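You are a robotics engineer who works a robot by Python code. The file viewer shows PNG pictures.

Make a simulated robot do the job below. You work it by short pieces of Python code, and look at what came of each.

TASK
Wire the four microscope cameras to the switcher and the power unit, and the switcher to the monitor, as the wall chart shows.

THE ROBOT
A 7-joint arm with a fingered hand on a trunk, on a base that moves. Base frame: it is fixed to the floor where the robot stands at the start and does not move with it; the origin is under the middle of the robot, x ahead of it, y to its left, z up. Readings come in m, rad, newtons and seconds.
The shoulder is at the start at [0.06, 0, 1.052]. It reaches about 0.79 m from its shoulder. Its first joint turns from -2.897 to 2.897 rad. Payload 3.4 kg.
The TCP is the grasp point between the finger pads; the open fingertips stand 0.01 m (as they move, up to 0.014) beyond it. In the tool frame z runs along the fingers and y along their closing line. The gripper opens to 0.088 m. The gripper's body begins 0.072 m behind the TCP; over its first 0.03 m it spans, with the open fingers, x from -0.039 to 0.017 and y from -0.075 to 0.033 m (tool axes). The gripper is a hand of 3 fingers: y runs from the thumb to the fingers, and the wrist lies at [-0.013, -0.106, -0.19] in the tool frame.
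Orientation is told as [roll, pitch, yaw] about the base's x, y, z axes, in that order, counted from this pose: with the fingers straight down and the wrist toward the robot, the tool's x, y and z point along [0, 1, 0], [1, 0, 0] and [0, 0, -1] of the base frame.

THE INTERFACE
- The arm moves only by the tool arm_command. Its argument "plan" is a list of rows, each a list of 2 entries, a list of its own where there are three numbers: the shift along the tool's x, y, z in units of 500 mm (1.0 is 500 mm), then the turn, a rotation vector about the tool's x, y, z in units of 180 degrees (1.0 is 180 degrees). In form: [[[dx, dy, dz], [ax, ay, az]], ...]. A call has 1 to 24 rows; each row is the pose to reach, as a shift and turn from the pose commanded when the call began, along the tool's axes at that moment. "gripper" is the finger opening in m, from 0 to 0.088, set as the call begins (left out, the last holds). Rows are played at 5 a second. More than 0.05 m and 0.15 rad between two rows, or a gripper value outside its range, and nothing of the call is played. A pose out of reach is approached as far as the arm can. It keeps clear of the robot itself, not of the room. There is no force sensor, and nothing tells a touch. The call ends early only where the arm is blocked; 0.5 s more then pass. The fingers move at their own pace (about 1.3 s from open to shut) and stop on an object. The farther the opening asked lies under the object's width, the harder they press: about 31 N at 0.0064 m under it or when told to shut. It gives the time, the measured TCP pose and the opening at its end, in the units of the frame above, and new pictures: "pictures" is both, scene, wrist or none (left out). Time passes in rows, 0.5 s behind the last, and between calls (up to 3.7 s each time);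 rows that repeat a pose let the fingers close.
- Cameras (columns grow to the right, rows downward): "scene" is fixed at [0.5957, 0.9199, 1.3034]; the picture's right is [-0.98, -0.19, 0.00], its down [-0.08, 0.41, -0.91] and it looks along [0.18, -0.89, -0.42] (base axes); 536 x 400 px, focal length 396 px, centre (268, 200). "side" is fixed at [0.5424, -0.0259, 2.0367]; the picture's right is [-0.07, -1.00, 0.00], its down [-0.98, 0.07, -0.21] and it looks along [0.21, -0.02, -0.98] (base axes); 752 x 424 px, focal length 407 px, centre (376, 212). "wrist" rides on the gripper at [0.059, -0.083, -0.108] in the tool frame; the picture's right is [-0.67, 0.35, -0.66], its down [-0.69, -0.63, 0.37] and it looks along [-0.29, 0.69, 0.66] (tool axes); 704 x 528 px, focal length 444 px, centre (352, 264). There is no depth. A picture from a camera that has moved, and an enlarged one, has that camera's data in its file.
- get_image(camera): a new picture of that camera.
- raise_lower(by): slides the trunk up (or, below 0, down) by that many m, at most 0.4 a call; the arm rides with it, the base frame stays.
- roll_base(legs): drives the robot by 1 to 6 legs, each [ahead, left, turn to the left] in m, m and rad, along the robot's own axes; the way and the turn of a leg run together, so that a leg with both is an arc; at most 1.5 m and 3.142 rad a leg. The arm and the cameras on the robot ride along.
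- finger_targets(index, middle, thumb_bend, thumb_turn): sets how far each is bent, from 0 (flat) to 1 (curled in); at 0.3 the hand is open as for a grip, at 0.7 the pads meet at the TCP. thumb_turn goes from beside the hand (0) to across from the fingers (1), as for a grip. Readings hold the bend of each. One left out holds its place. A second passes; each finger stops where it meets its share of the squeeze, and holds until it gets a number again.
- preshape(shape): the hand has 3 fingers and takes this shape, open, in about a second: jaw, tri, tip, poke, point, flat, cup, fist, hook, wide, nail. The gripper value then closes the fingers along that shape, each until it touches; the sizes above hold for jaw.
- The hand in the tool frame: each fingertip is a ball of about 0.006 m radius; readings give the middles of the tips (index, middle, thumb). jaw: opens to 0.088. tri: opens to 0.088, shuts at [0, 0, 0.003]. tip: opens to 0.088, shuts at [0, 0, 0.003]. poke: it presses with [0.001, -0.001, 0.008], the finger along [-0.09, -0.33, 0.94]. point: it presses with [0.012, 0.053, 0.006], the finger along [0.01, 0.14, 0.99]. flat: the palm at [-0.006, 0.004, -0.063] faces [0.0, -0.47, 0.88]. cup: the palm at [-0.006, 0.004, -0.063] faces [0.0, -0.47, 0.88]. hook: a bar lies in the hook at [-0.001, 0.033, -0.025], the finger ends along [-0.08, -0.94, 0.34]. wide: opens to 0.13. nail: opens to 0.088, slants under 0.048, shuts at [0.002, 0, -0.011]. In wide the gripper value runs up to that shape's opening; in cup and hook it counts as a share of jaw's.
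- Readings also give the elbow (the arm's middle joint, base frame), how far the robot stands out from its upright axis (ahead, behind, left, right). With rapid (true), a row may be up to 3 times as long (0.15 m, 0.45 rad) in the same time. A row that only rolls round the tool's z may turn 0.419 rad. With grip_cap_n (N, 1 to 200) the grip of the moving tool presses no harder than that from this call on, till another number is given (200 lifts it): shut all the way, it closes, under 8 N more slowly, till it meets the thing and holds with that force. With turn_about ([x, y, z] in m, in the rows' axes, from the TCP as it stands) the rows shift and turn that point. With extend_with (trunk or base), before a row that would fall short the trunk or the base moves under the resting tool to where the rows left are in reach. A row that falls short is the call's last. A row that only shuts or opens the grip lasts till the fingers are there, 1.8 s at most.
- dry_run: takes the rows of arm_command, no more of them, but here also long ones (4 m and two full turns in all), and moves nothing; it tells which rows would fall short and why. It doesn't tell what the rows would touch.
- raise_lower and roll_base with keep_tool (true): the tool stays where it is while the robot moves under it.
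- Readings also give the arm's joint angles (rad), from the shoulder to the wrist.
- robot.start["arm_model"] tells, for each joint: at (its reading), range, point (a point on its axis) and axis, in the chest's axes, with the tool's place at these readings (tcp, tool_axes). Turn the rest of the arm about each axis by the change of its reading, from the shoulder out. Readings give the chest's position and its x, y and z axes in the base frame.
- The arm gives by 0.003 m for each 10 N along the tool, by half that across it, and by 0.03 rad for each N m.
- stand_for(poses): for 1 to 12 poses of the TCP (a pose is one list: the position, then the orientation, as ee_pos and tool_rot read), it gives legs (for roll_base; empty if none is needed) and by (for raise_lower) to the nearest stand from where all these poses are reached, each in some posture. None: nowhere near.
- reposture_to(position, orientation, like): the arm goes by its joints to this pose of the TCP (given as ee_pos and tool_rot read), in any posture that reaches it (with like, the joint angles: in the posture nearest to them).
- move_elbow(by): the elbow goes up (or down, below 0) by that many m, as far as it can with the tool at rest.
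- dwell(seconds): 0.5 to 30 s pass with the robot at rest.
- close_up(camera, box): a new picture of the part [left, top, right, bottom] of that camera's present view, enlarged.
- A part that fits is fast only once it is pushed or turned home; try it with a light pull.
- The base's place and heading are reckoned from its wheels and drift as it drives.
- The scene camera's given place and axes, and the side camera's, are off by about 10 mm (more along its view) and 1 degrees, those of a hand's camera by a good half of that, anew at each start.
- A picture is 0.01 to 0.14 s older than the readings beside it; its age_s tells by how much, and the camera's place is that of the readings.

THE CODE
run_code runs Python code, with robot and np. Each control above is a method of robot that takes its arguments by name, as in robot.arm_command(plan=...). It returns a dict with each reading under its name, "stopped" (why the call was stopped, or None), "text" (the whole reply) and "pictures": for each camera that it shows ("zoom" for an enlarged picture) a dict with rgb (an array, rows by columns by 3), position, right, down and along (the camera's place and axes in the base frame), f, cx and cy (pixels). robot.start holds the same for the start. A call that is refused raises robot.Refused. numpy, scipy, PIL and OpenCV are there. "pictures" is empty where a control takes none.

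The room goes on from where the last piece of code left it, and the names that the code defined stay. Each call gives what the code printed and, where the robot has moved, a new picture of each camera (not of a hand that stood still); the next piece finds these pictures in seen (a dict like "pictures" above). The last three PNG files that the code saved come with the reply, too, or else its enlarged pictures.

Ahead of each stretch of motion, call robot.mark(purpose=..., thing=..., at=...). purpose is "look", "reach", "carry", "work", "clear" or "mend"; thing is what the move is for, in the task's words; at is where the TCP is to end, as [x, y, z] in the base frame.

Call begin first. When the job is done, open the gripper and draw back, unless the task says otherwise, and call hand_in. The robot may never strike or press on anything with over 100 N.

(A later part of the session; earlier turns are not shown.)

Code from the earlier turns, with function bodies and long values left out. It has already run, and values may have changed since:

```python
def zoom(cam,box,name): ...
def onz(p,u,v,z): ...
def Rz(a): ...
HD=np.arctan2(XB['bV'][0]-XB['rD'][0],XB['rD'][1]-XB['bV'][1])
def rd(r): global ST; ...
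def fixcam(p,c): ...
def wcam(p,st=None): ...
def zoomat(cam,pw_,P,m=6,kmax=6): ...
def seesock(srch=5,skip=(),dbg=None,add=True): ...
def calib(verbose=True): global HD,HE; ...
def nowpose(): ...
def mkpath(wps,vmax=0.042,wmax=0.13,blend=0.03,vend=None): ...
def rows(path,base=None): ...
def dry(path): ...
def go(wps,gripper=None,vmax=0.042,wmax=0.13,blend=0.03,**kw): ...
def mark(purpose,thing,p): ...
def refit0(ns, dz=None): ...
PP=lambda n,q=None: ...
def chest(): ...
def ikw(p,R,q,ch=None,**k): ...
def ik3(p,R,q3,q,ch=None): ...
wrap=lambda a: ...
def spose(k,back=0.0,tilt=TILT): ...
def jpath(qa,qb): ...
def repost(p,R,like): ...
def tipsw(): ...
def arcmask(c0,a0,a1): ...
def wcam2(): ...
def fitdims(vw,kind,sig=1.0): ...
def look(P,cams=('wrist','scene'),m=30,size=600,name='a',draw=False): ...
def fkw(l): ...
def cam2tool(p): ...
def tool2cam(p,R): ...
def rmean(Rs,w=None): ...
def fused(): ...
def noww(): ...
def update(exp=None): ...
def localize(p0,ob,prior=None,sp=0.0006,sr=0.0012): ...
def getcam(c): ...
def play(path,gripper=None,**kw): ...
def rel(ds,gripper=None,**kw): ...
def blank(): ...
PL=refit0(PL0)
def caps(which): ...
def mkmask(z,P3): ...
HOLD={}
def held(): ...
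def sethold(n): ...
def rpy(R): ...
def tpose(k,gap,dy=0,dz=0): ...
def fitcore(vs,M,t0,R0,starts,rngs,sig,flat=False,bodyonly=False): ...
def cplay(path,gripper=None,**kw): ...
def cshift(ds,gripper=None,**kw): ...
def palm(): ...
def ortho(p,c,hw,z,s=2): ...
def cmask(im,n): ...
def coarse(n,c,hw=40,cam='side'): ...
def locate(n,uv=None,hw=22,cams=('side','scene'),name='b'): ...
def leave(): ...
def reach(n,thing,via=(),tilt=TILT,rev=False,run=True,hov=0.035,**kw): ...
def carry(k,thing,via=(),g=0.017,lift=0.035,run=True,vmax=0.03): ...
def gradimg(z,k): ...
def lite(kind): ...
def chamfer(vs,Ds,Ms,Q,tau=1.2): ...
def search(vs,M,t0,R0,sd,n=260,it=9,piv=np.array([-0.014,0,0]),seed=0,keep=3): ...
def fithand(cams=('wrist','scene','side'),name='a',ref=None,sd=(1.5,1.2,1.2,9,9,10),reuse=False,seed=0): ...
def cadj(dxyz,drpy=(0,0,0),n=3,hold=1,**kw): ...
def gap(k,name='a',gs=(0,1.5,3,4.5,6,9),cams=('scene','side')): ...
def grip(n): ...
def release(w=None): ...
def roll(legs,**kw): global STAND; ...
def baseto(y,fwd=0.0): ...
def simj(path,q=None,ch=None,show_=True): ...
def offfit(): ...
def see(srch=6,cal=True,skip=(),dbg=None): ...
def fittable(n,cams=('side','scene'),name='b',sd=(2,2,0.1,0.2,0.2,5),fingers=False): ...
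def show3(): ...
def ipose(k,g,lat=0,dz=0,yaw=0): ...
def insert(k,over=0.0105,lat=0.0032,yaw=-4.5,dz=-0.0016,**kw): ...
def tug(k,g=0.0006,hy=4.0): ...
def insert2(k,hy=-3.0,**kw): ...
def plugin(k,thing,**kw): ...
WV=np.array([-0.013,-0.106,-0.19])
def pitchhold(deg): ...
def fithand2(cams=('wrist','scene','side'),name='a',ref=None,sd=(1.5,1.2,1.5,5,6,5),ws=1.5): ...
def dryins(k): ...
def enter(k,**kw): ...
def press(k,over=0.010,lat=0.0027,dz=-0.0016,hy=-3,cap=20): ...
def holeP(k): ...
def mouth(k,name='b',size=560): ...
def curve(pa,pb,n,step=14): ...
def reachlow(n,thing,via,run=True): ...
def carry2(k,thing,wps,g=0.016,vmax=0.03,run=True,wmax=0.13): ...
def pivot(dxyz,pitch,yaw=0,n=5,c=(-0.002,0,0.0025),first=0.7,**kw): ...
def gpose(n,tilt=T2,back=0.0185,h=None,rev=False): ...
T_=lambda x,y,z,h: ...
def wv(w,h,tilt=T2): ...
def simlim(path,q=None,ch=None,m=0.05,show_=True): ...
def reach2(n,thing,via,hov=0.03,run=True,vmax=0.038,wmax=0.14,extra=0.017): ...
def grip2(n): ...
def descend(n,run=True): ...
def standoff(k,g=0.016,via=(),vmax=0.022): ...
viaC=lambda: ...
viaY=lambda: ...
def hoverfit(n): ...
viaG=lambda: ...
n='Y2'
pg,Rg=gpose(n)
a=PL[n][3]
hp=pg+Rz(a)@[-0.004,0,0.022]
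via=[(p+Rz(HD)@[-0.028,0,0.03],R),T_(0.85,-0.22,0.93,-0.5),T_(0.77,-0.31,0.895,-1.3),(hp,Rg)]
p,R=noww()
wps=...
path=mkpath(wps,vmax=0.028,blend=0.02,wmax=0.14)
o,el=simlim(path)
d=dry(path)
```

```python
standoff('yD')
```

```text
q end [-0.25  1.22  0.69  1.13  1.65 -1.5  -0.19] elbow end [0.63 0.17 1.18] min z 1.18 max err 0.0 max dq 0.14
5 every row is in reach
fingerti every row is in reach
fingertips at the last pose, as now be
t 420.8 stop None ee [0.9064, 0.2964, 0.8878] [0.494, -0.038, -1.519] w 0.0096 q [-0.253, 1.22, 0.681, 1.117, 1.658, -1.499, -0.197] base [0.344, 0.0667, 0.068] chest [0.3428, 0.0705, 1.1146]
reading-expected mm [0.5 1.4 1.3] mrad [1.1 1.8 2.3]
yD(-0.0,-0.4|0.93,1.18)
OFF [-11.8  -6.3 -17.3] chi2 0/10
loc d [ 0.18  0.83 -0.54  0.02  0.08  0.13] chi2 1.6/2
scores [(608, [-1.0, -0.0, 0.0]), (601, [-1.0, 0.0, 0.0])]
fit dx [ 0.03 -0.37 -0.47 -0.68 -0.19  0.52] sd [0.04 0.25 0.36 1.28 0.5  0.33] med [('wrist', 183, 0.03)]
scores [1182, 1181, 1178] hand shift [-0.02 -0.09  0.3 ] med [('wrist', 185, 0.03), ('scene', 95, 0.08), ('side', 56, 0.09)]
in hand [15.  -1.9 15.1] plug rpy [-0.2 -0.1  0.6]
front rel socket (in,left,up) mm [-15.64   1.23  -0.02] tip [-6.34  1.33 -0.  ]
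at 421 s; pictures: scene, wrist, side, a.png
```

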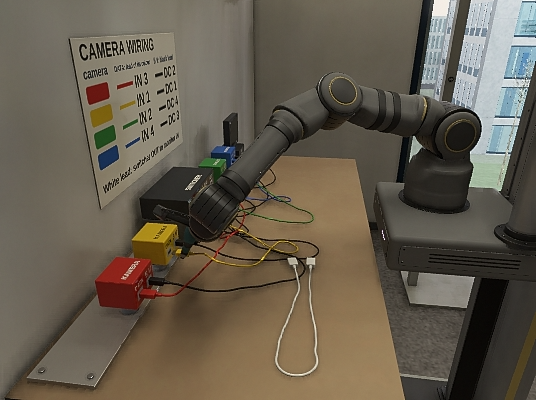

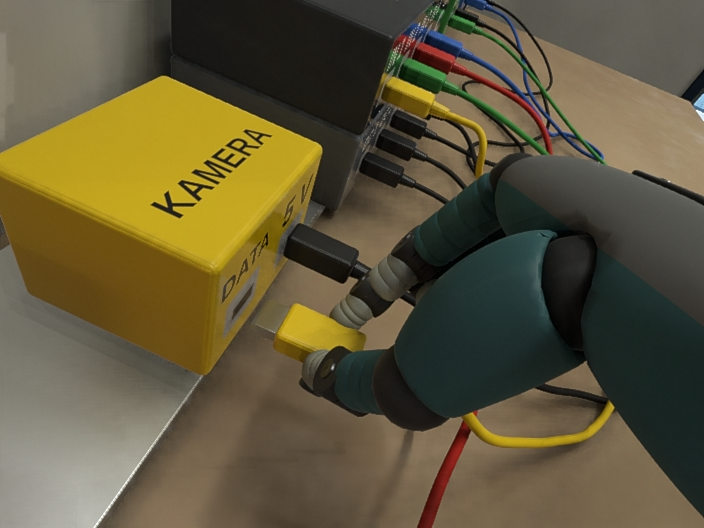

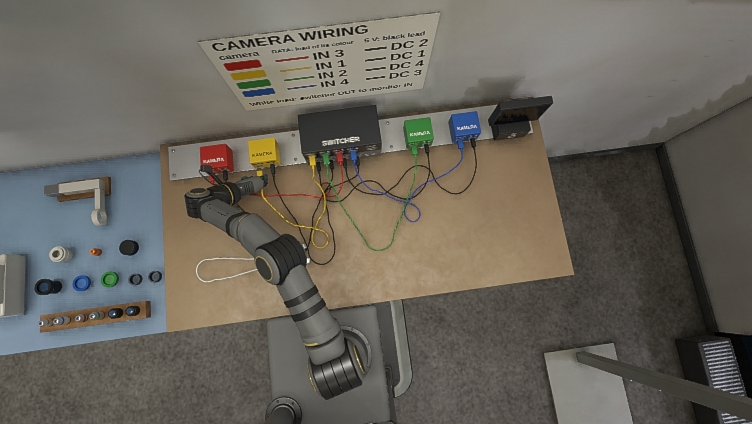

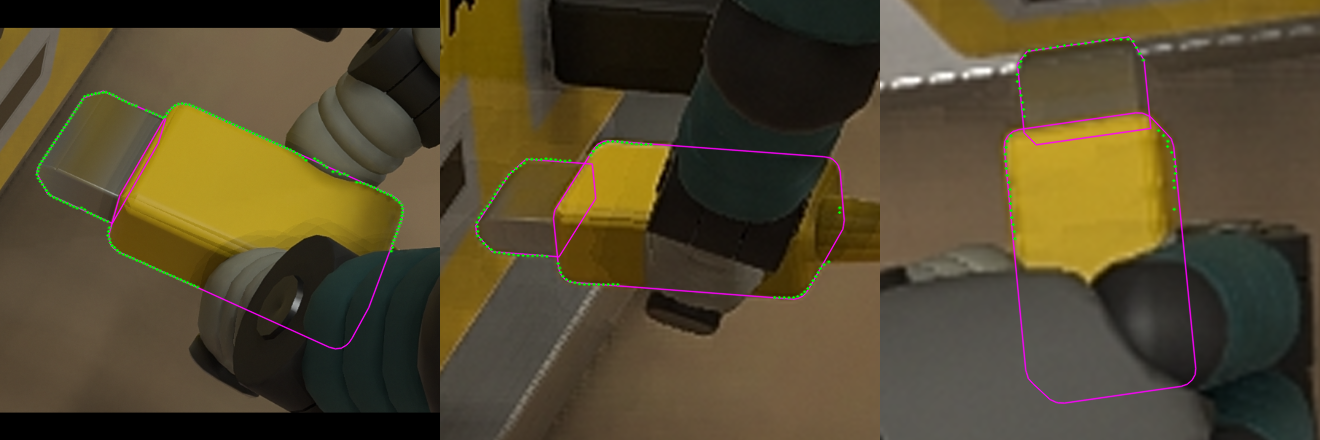

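```python
plugin('yD','yellow lead into the yellow camera DATA',dz=-0.0018,lat=0.0024,gripper=0.0,grip_cap_n=20)
```

```text
t 423.3 stop None ee [0.927, 0.299, 0.888] [0.488, -0.041, -1.546] w 0.0079 q [-0.307, 1.318, 0.67, 0.885, 1.665, -1.522, -0.309] base [0.3439, 0.0667, 0.068] chest [0.339, 0.0691, 1.1151]
reading-cmd mm [-5.6 -1.2  2.7] mrad [-3.9  5.8 -1.9] tips [0.0001, 0.0122, 0.0041] [-0.0038, -0.01, 0.0003]
GAP yD 0.14 [-0.1  0.2] rpy [0.  0.2 0.9] alts [(566, np.float64(0.1)), (555, np.float64(-0.1)), (540, np.float64(0.2)), (539, np.float64(0.1)), (533, np.float64(0.2)), (375, np.float64(-0.1))] in hand [10.3 -0.5 13.3] was [15.  -1.9 15.1]
t 424.6 stop None ee [0.9231, 0.2971, 0.8881] [0.494, -0.042, -1.418] w 0.008 q [-0.229, 1.206, 0.67, 1.138, 1.614, -1.419, -0.265] base [0.3442, 0.0668, 0.068] chest [0.3426, 0.07, 1.1154]
reading-cmd mm [1.1 0.9 0.9] mrad [-4.6 -1.6  3.9] tips [0.0013, 0.0106, 0.0034] [0.0022, -0.0127, 0.0018]
GAP yD 0.06 [-0.1  0.3] rpy [ 3.4  1.1 -0.7] alts [(584, np.float64(0.1)), (572, np.float64(-0.1)), (564, np.float64(0.0)), (417, np.float64(-0.2)), (390, np.float64(0.6)), (361, np.float64(-0.1))] in hand [14.   0.9 15.4] was [15.  -1.9 15.1]
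DONE yD
at 425 s; pictures: scene, wrist, side, a.png
```

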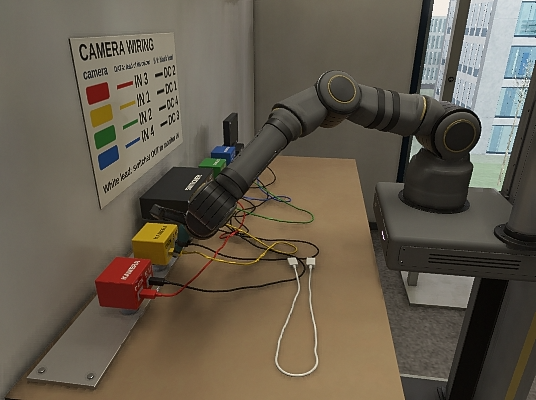

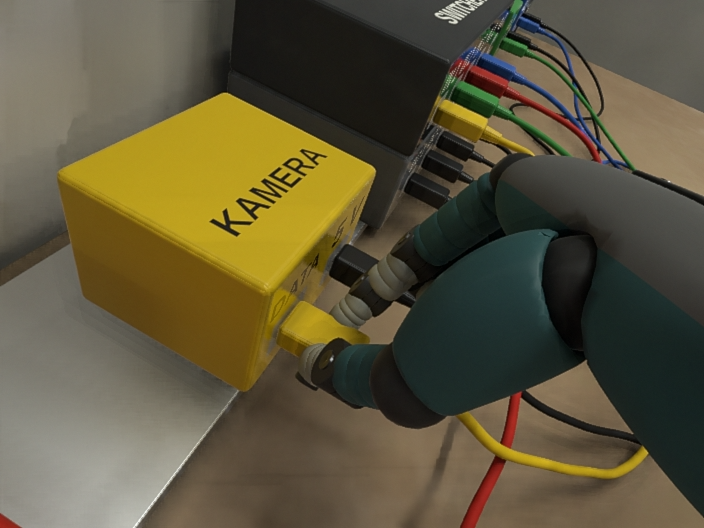

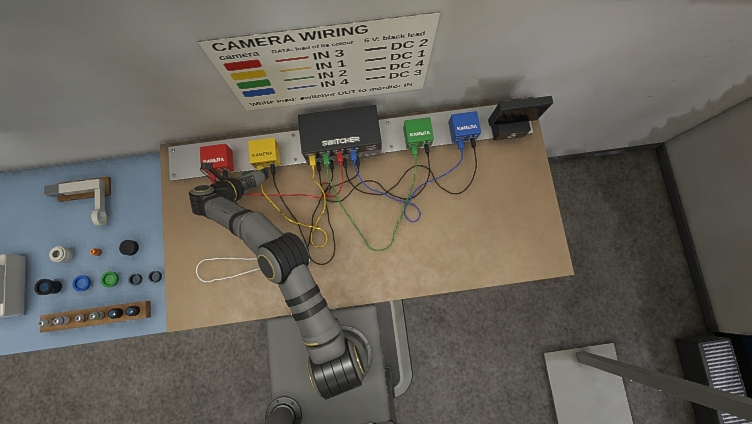

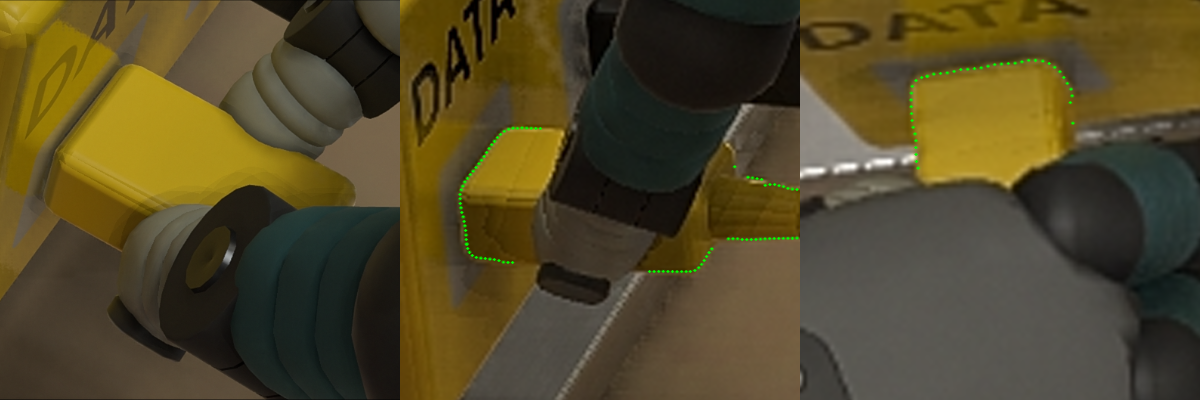

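```python
ps=fixcam(getcam('side'),'s')
for n,uv,h in(('W1',(301.5,248),-72),('W2',(303.9,261.5),-86)):
    c=onz(ps,uv[0],uv[1],0.826);a=np.radians(h);PL[n]=np.r_[c[:2]+0.0135*np.array([np.cos(a),np.sin(a)]),0.824,a];print(PL[n])
    fittable(n,cams=('scene',),sd=(3,3,0.1,0.2,0.2,6),name={'W1':'b','W2':'c'}[n])
zoom('scene',[275,240,330,282],'d');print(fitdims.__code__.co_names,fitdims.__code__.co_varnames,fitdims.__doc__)
```

```text
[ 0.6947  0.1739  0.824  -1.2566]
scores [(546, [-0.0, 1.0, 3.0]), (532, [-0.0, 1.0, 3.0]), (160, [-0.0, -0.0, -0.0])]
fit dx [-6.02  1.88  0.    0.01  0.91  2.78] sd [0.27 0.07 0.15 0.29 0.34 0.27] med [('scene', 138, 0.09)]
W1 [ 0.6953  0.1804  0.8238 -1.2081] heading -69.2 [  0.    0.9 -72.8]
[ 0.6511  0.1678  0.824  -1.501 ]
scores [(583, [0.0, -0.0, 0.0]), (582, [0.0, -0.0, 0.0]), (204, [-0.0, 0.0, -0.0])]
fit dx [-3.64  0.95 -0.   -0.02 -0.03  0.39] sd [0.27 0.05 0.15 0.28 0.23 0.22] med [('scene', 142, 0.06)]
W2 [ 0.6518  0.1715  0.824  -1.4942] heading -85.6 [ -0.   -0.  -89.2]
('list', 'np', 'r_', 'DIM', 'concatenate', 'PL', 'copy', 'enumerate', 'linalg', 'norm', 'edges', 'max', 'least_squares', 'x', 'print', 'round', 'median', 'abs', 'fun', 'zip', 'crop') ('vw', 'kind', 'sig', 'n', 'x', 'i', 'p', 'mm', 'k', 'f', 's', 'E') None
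at 425 s; pictures: b.png, c.png, d.png
```

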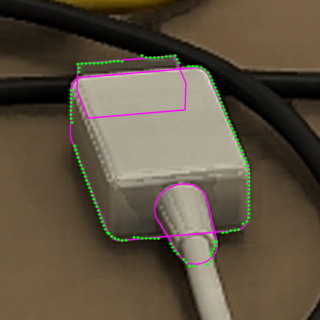

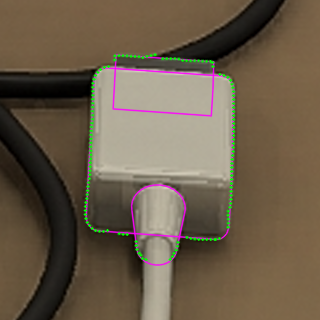

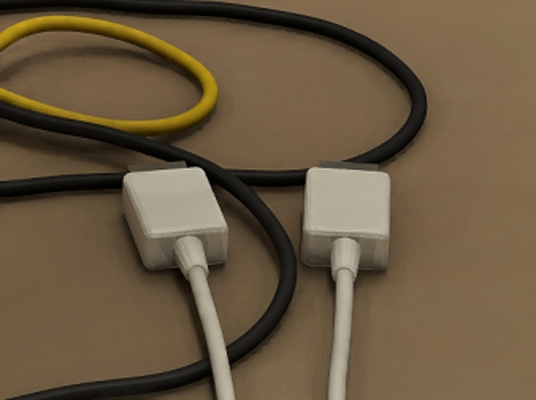

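```python
n='W1';pg,Rg=gpose(n);a=PL[n][3];hp=pg+Rz(a)@[-0.004,0,0.022];print((pg+Rg@WV).round(3))
mark('clear','yellow lead at the yellow camera',leave()[0]);release(0.026)
p,R=noww();via=[(p+Rz(HD)@[-0.028,0,0.03],R),T_(0.83,0.27,0.925,-0.35),T_(0.74,0.23,0.89,-0.95),(hp,Rg)]
path=mkpath(via,vmax=0.04,blend=0.018,wmax=0.147);o,el=simlim(path+[(pg,Rg)]);d=dry(path);print(len(path),d[:30])
if d.startswith('every'):
    mark('reach','white lead, first plug',pg);play(path,gripper=0.0295);print(noww()[0]-hp);e=hoverfit(n);zoom('wrist',[200,250,440,450],'c')
```

```text
[0.743 0.349 0.976]
t 426.2 stop None ee [0.9213, 0.2974, 0.8872] [0.494, -0.042, -1.418] w 0.0268 q [-0.227, 1.204, 0.67, 1.143, 1.614, -1.419, -0.264] base [0.344, 0.0667, 0.068] chest [0.3422, 0.0696, 1.1155]
reading-cmd mm [0.3 0.  0.7] mrad [-4.8 -1.6  3.4] tips [0.0, 0.0193, 0.0038] [-0.0004, -0.0204, 0.0022]
q end [-0.09  1.23  0.7   1.49  2.31 -1.65  1.03] elbow end [0.64 0.13 1.18] min z 1.178 max err 0.0 max dq 0.15
12 every row is in reach
fingerti
t 429.3 stop None ee [0.6942, 0.2077, 0.8507] [0.607, 0.003, -2.76] w 0.0264 q [-0.075, 1.175, 0.744, 1.525, 2.335, -1.686, 1.037] base [0.344, 0.0667, 0.068] chest [0.3426, 0.0695, 1.1133]
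reading-expected mm [1.1 1.  0.6] mrad [ 4.8 -2.6  0.8]
[0.0004 0.0004 0.0002]
scores [(776, [-1.0, 0.0, 0.0]), (769, [-0.0, 0.0, 0.0]), (204, [-0.0, 1.0, 1.0])]
fit dx [-0.97 -0.66  1.43 -1.75  1.58 -0.72] sd [0.06 0.12 0.18 0.78 0.4  0.25] med [('wrist', 198, 0.04)]
W1 [ 0.6942  0.181   0.8251 -1.221 ] heading -70.0 [ -1.8   1.6 -73.5]
moved [-1.7  0.   0.  -0.7]
at 429 s; pictures: scene, wrist, side, b.png, c.png
```

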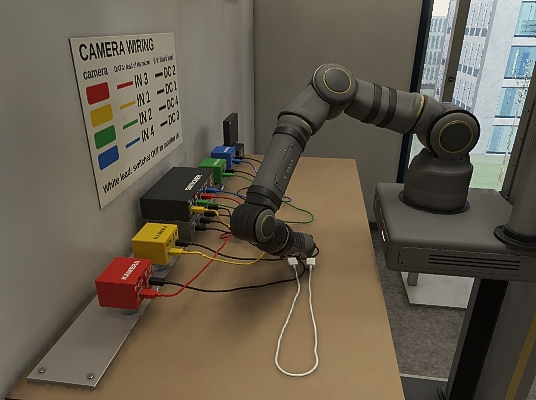

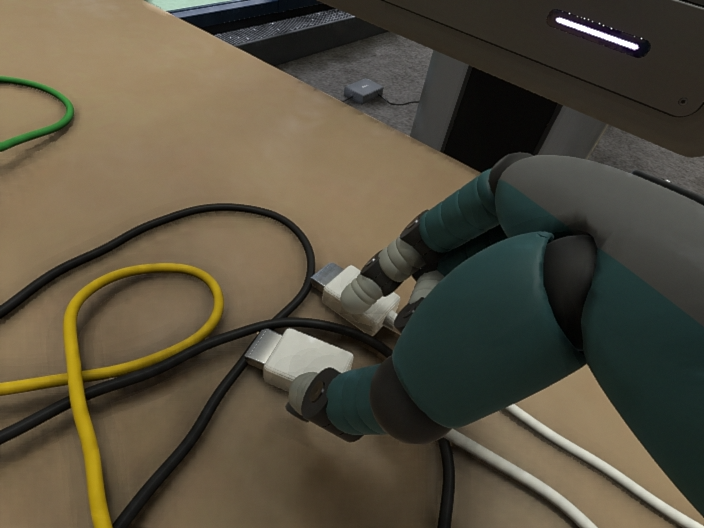

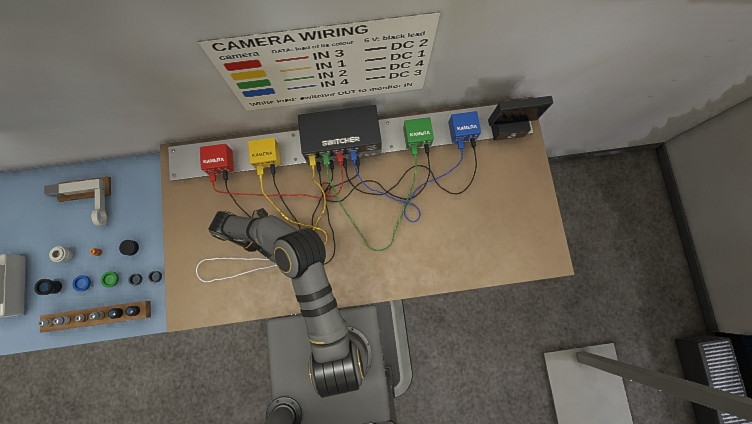

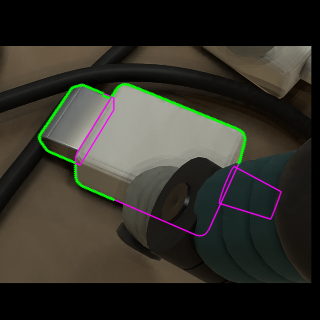

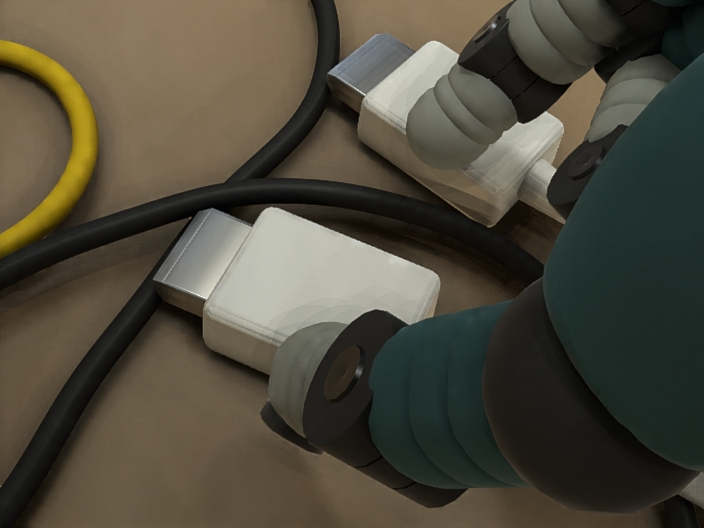

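```python
sv_=PL[n].copy();PL[n][:3]+=Rz(PL[n][3])@[0,0.003,0];descend(n);PL[n]=sv_
zoom('wrist',[220,250,440,420],'c');zoom('scene',[275,240,330,282],'d')
```

```text
t 430.3 stop None ee [0.6946, 0.2051, 0.8303] [0.613, -0.002, -2.781] w 0.0273 q [-0.087, 1.229, 0.717, 1.484, 2.323, -1.669, 1.037] base [0.344, 0.0667, 0.068] chest [0.3412, 0.0709, 1.1125]
reading-expected mm [-1.1  1.9  1.9] mrad [-1.1  1.4 -4.2]
off [-1.2  1.8  1.9]
at 430 s; pictures: scene, wrist, side, c.png, d.png
```

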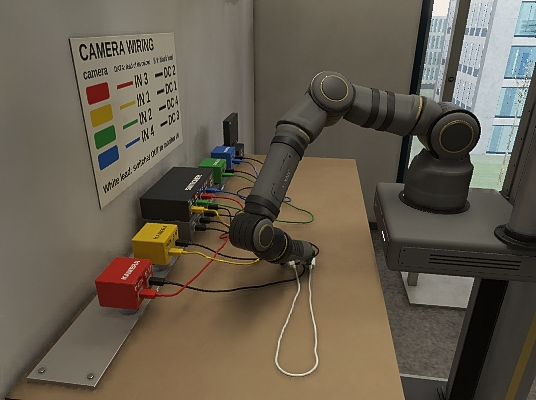

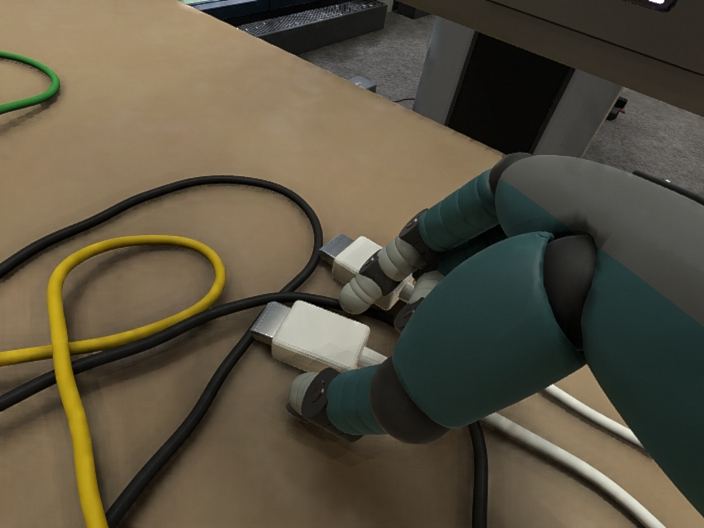

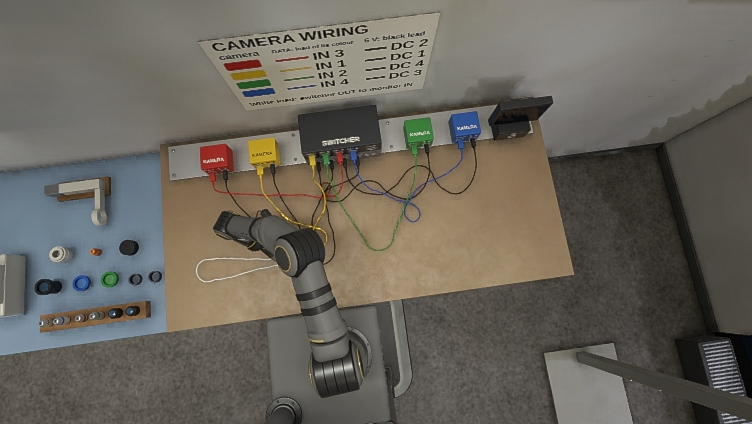

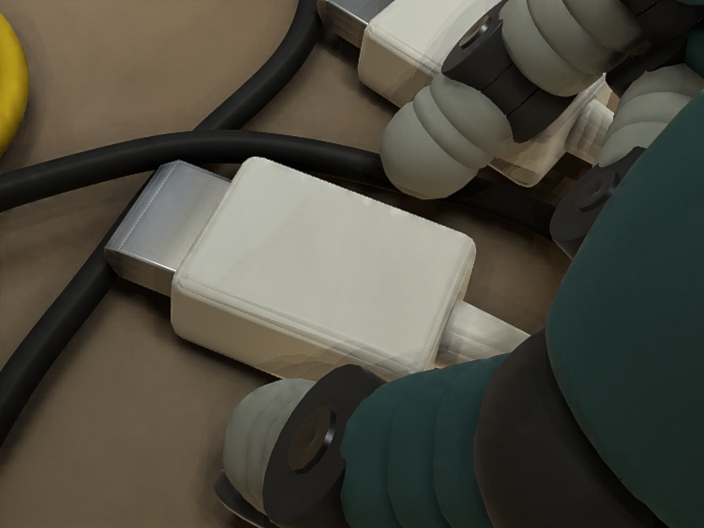

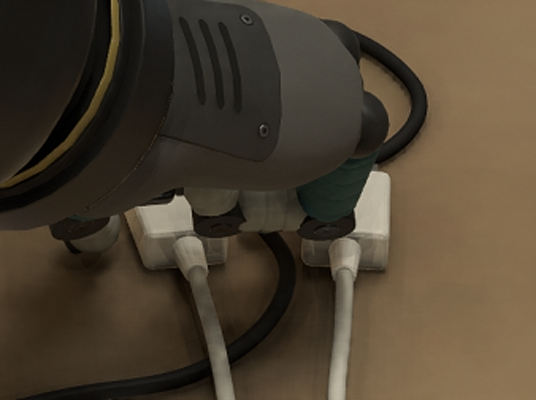

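```python
CAP=17;grip2(n);fithand(cams=('wrist',),sd=(1.5,1.5,1.5,4,4,8));zoom('wrist',[220,250,440,420],'c')
```

```text
t 431.9 stop None ee [0.6937, 0.2043, 0.8298] [0.611, -0.002, -2.779] w 0.0188 q [-0.087, 1.23, 0.717, 1.484, 2.323, -1.667, 1.037] base [0.344, 0.0667, 0.068] chest [0.341, 0.071, 1.1123]
reading-expected mm [-0.5 -0.9 -0.1] mrad [ 0.8  1.  -0.4]
tips [[0.0015, 0.018, 0.0034], [-0.0082, -0.0032, -0.045], [-0.0007, -0.0079, 0.0019]] [14.7 -1.  18. ]
scores [(817, [-0.0, 1.0, 8.0]), (804, [0.0, 1.0, 8.0]), (799, [-0.0, 1.0, 8.0])]
fit dx [-0.28 -5.43  0.19 -0.17  1.32  7.95] sd [0.06 0.13 0.18 0.55 0.38 0.3 ] med [('wrist', 192, 0.03)]
in hand [13.2  2.5 15. ] plug rpy [ -0.2   1.3 -65.8]
at 432 s; pictures: scene, wrist, side, a.png, c.png
```

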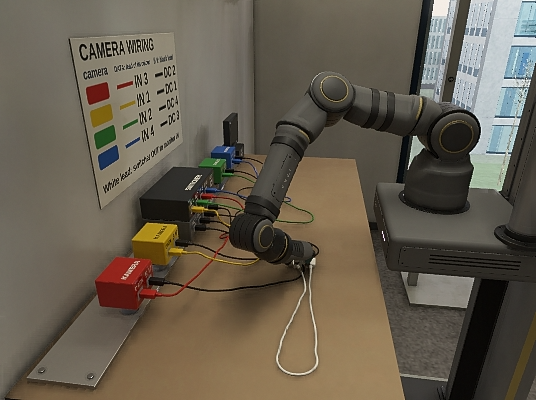

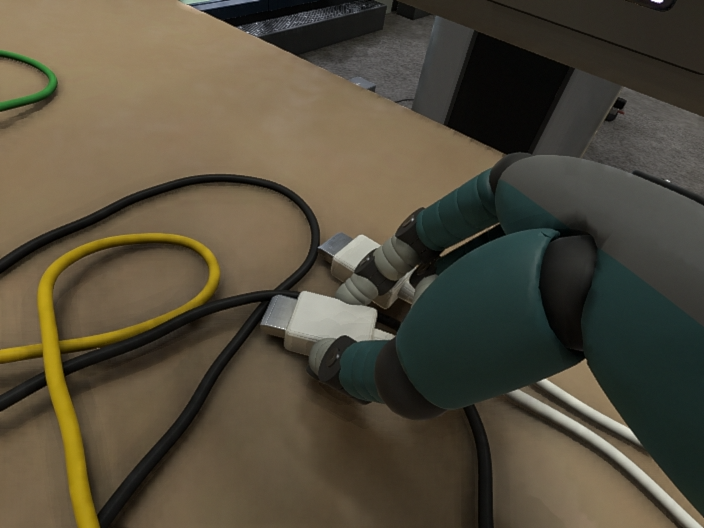

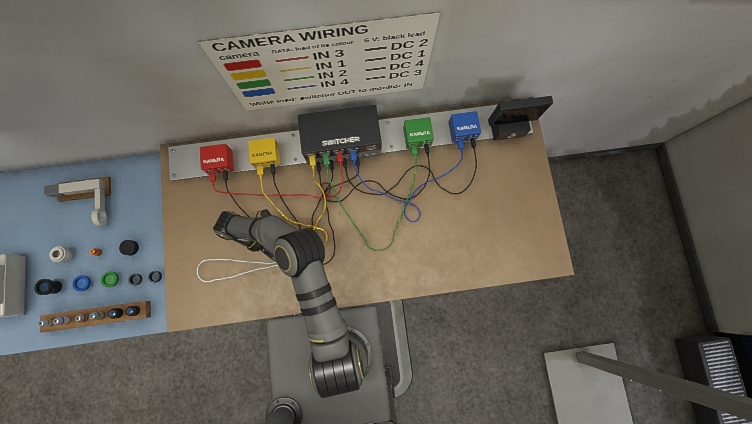

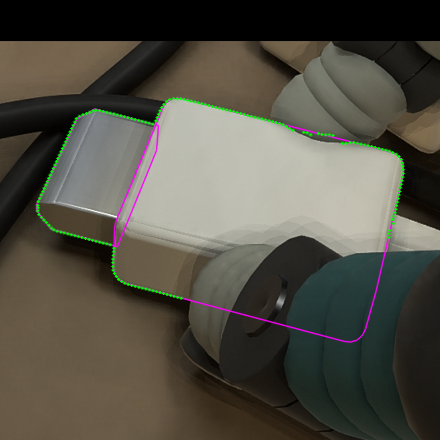

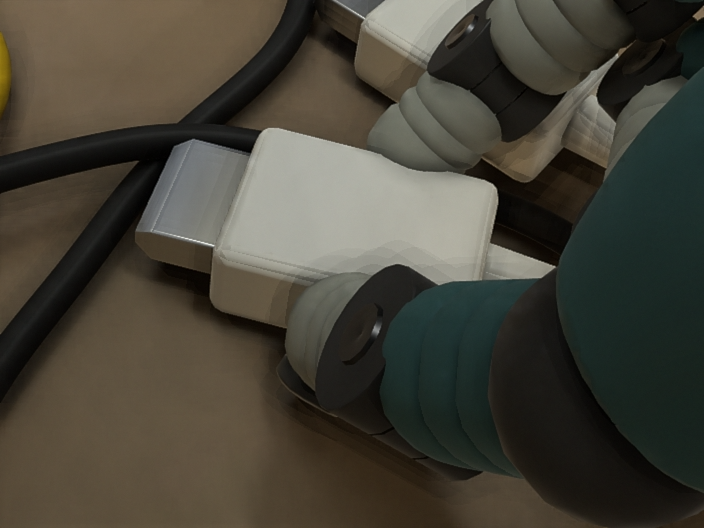

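```python
p,R=noww();wps=[(p+[0.001,-0.002,0.022],R),T_(0.70,0.165,0.875,-1.17)]
path=mkpath(wps,vmax=0.018,blend=0.012);print(len(path),dry(path)[:30])
mark('carry','white lead to the switcher OUT',tpose('OUT',0)[0]);play(path);fithand(cams=('wrist','scene'),sd=(1.5,3,1.5,6,8,10))
```

```text
6 every row is in reach
fingerti
t 433.6 stop None ee [0.7099, 0.1676, 0.8733] [0.607, 0.005, -2.729] w 0.0163 q [0.035, 1.063, 0.738, 1.637, 2.304, -1.674, 0.948] base [0.344, 0.0667, 0.068] chest [0.3411, 0.069, 1.1139]
reading-expected mm [ 1.1 -2.2 -1.9] mrad [ 5.3 -3.9 -3.9]
scores [(879, [1.0, 0.0, -5.0]), (866, [1.0, 0.0, -5.0]), (861, [2.0, 0.0, -5.0])]
fit dx [-0.46  1.01 -1.68  0.95 -0.05 -4.99] sd [0.05 0.1  0.13 0.47 0.32 0.23] med [('wrist', 192, 0.05), ('scene', 75, 0.17)]
in hand [11.8  2.8 16.1] plug rpy [  1.1   1.5 -67.9]
at 434 s; pictures: scene, wrist, side, a.png
```

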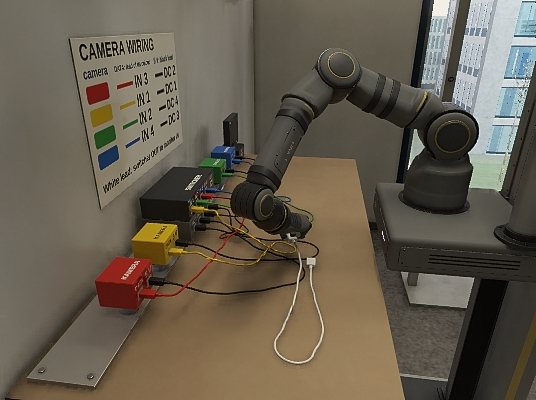

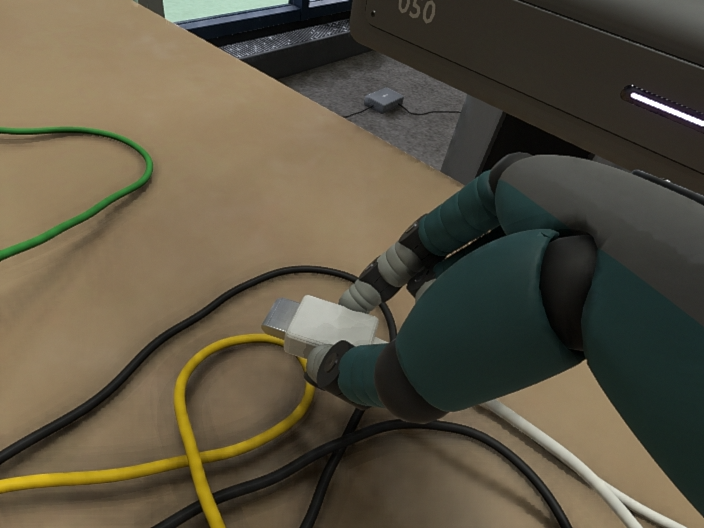

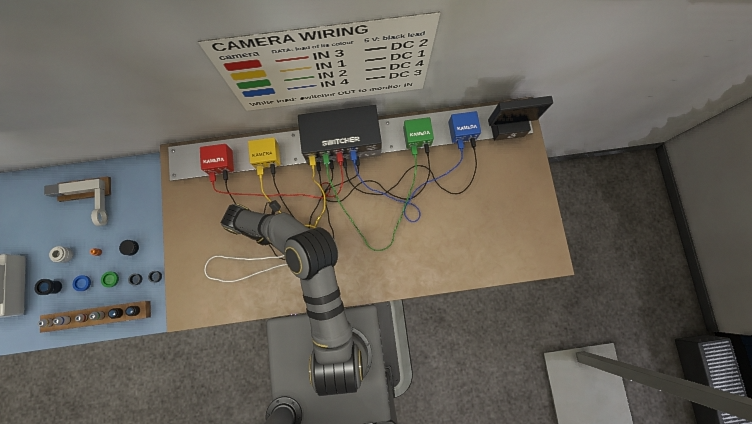

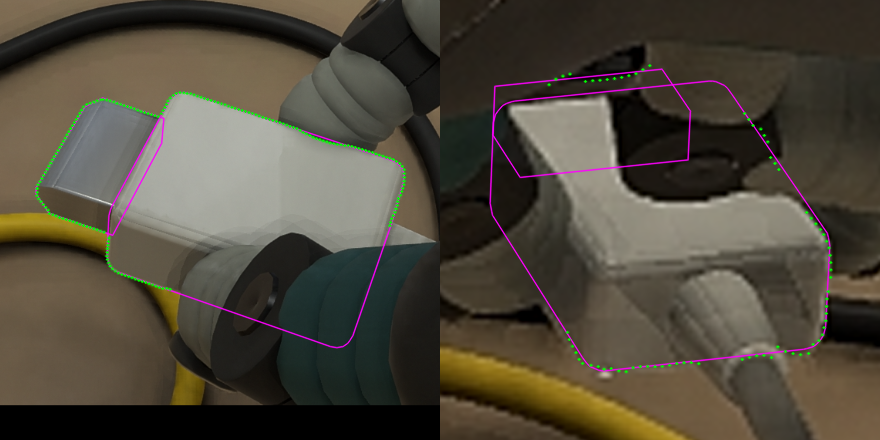

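```python
wps=[T_(0.725,0.10,0.897,-1.0),T_(0.775,0.015,0.914,-0.6),T_(0.825,-0.035,0.92,-0.15),T_(0.86,-0.044,0.916,0.04)]
path=mkpath(wps,vmax=0.028,blend=0.02,wmax=0.14);o,el=simlim(path);print(o[::4].round(2));d=dry(path);print(len(path),d[:60])
if d.startswith('every'):
    play(path);zoom('side',[200,140,450,290],'d');zoom('scene',[170,170,370,340],'c');see(8);fithand2(sd=(1.5,2,1.5,8,12,10))
```

```text
q end [ 0.63  0.64  0.57  2.09  1.23 -0.86  0.07] elbow end [ 0.55 -0.01  1.31] min z 1.223 max err 0.0 max dq 0.13
[[ 0.05  1.04  0.74  1.66  2.28 -1.67  0.92]
 [ 0.27  0.83  0.71  1.91  2.01 -1.54  0.6 ]
 [ 0.49  0.65  0.66  2.11  1.6  -1.2   0.26]
 [ 0.63  0.64  0.57  2.09  1.23 -0.86  0.07]]
13 every row is in reach
fingertips at the last pose, as now be
t 436.8 stop None ee [0.8726, -0.0361, 0.9157] [0.61, -0.002, -1.509] w 0.016 q [0.637, 0.639, 0.585, 2.087, 1.22, -0.869, 0.07] base [0.344, 0.0667, 0.068] chest [0.3431, 0.0701, 1.1142]
reading-expected mm [ 1.1  1.1 -0.2] mrad [-2.   0.8  5.5]
OUT(-1.6,-0.1|0.95,1.16)
OFF [-12.   -6.5 -17.7] chi2 2/12
loc d [ 0.79  1.17 -0.06  0.07 -0.02  0.5 ] chi2 3.2/2
scores [(722, [-2.0, -8.0, -0.0]), (717, [-3.0, -8.0, -1.0])]
fit dx [ 0.22  1.64  0.96 -2.57 -8.17 -0.78] sd [0.07 0.18 0.24 0.8  0.43 0.31] med [('wrist', 194, 0.03)]
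scores [1298, 1292, 1292] hand shift [ 0.8  -0.82 -0.62] med [('wrist', 189, 0.03), ('scene', 86, 0.15), ('side', 67, 0.2)]
in hand [13.7  1.1 13.4] plug rpy [-0.8 -7.2  1.5]
at 439 s; pictures: scene, wrist, side, d.png, c.png, a.png
```

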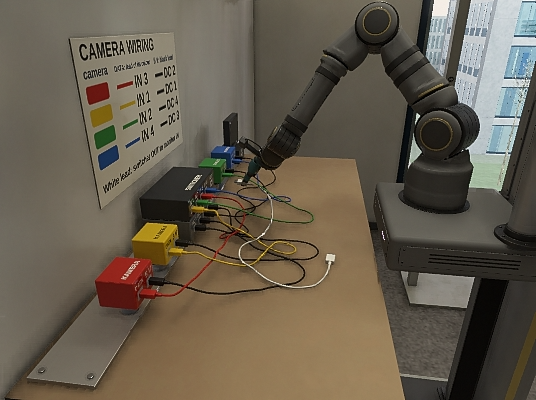

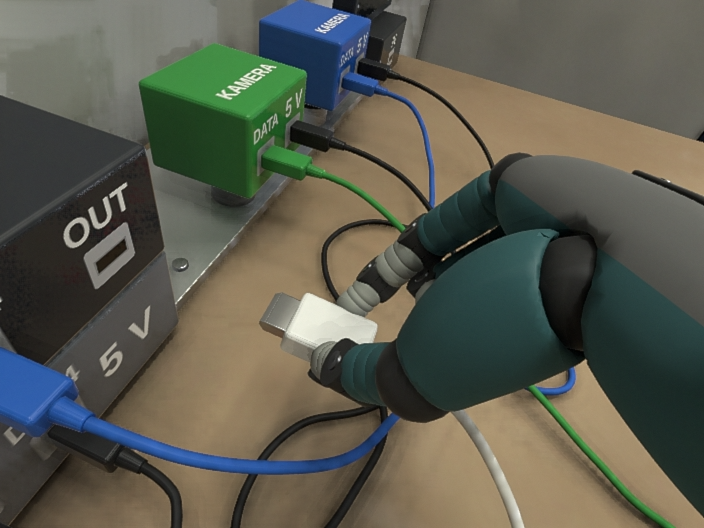

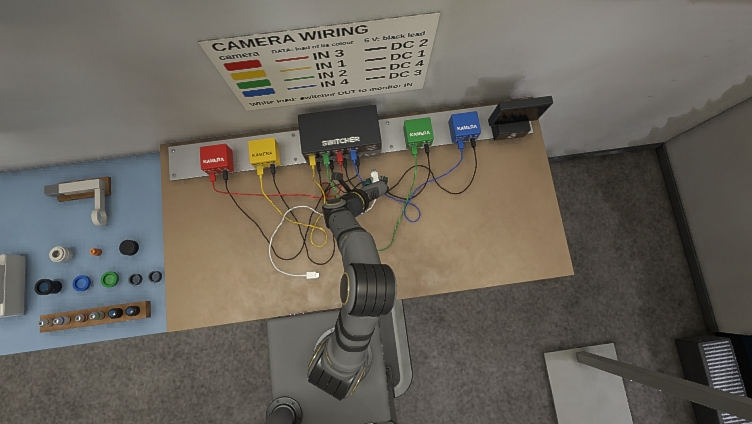

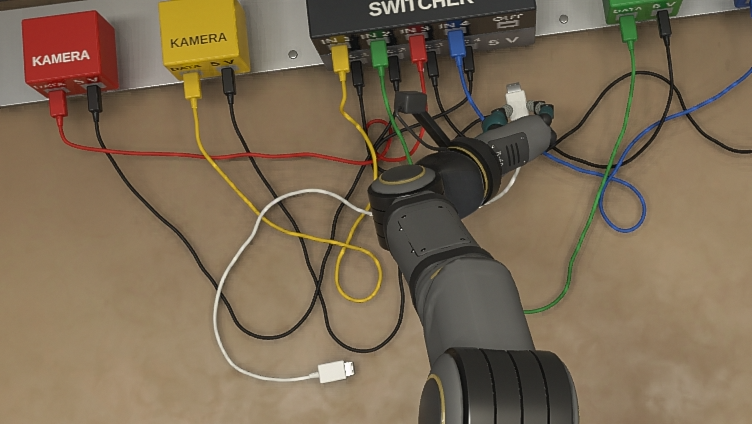

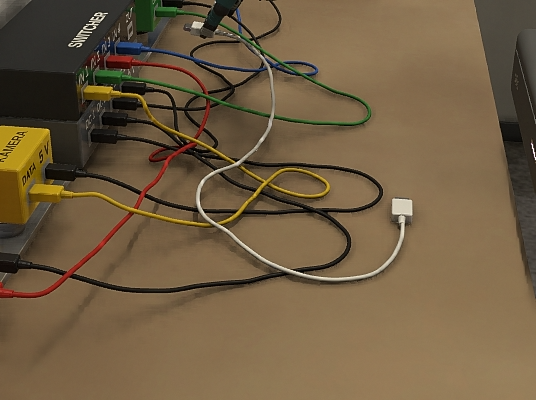

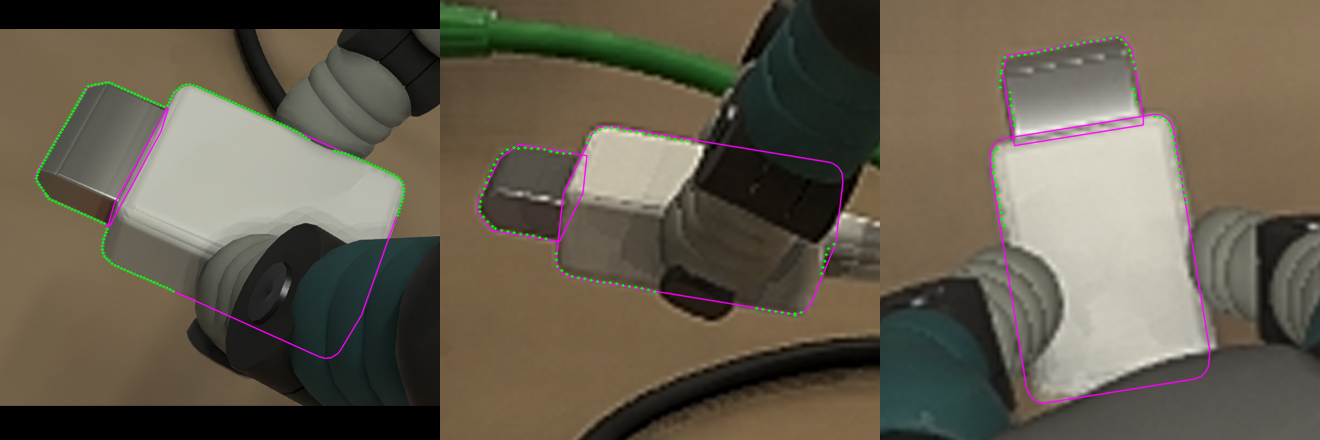

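```python
standoff('OUT')
```

```text
q end [ 0.55  0.84  0.59  1.7   1.5  -0.94 -0.34] elbow end [ 0.59 -0.01  1.27] min z 1.268 max err 0.0 max dq 0.14
5 every row is in reach
fingerti every row is in reach
fingertips at the last pose, as now be
t 440.0 stop None ee [0.9334, -0.0338, 0.9087] [0.479, 0.01, -1.531] w 0.0182 q [0.543, 0.827, 0.581, 1.7, 1.513, -0.927, -0.353] base [0.344, 0.0667, 0.068] chest [0.3433, 0.0701, 1.1142]
reading-expected mm [-1.1  0.5  0.2] mrad [1.  5.3 5.4]
OUT(3.6,5.4|0.88,1.26)
OFF [-11.6  -6.6 -17.2] chi2 4/14
loc d [ 0.86  0.56 -0.13  0.01 -0.    0.09] chi2 1.7/2
scores [(644, [-1.0, -2.0, 1.0]), (641, [-1.0, -1.0, 1.0])]
fit dx [-0.03  0.08  0.3  -0.15 -1.8   1.45] sd [0.03 0.23 0.35 0.92 0.53 0.33] med [('wrist', 199, 0.04)]
scores [1192, 1192, 1190] hand shift [ 0.13 -0.49 -0.59] med [('wrist', 193, 0.03), ('scene', 79, 0.1), ('side', 65, 0.08)]
in hand [14.   0.8 12.8] plug rpy [-0.5 -1.4  1.8]
front rel socket (in,left,up) mm [-15.75   0.97  -0.03] tip [-6.46  1.26  0.2 ]
at 440 s; pictures: scene, wrist, side, a.png
```

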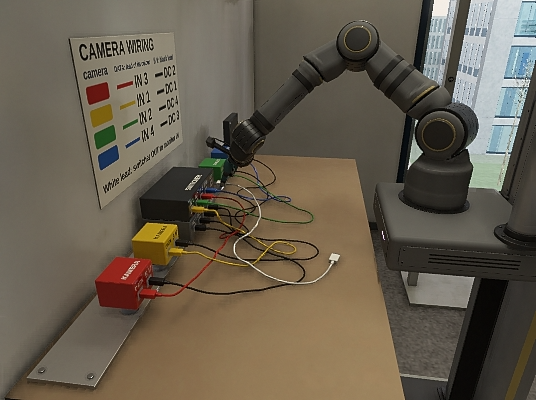

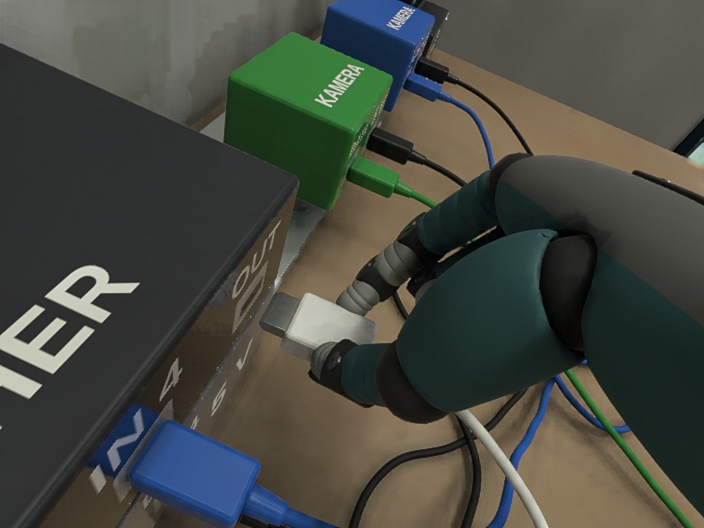

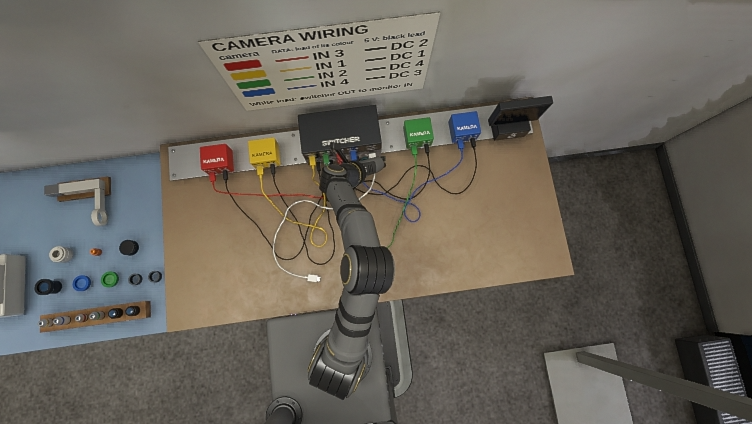

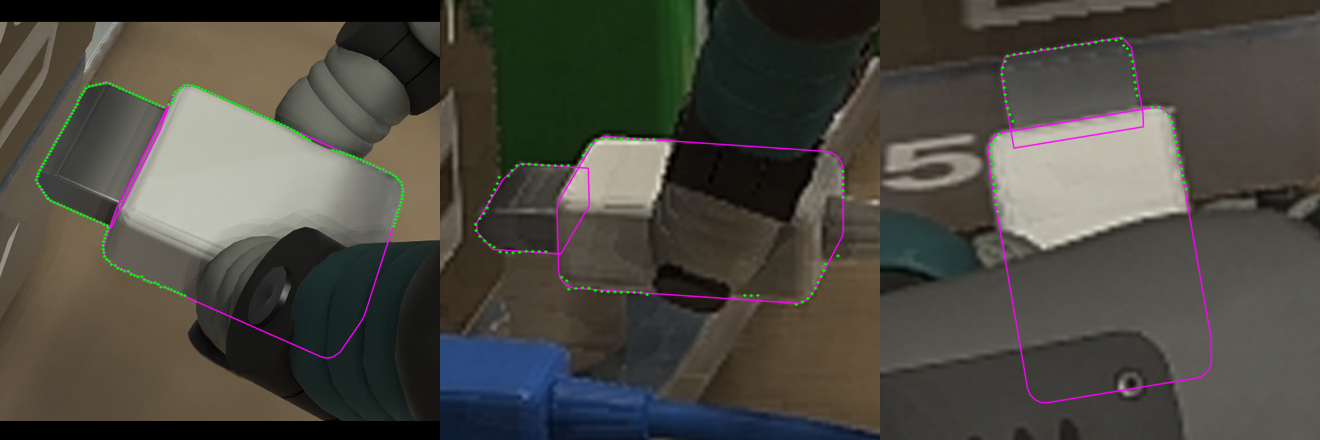

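```python
mark('work','white lead into the switcher OUT',tpose('OUT',0)[0])
g=enter('OUT');mouth('OUT')
```

```text
t 442.1 stop None ee [0.942, -0.033, 0.9112] [0.457, 0.008, -1.564] w 0.0156 q [0.518, 0.873, 0.586, 1.606, 1.573, -0.974, -0.419] base [0.3439, 0.0667, 0.068] chest [0.3428, 0.0702, 1.1142]
reading-cmd mm [-3.   0.3  0.9] mrad [-7.4 -2.2 -2.4] tips [0.0015, 0.0157, 0.0031] [-0.0009, -0.0085, 0.0026]
GAP OUT 7.12 [ 0. -0.] rpy [-1.1 -0.9  1.9] alts [(509, np.float64(7.1)), (472, np.float64(7.1)), (438, np.float64(7.3)), (423, np.float64(6.9)), (400, np.float64(6.8)), (331, np.float64(4.5))] in hand [13.8  1.3 14. ] was [14.   0.8 12.8]
at 442 s; pictures: scene, wrist, side, a.png, b.png
```

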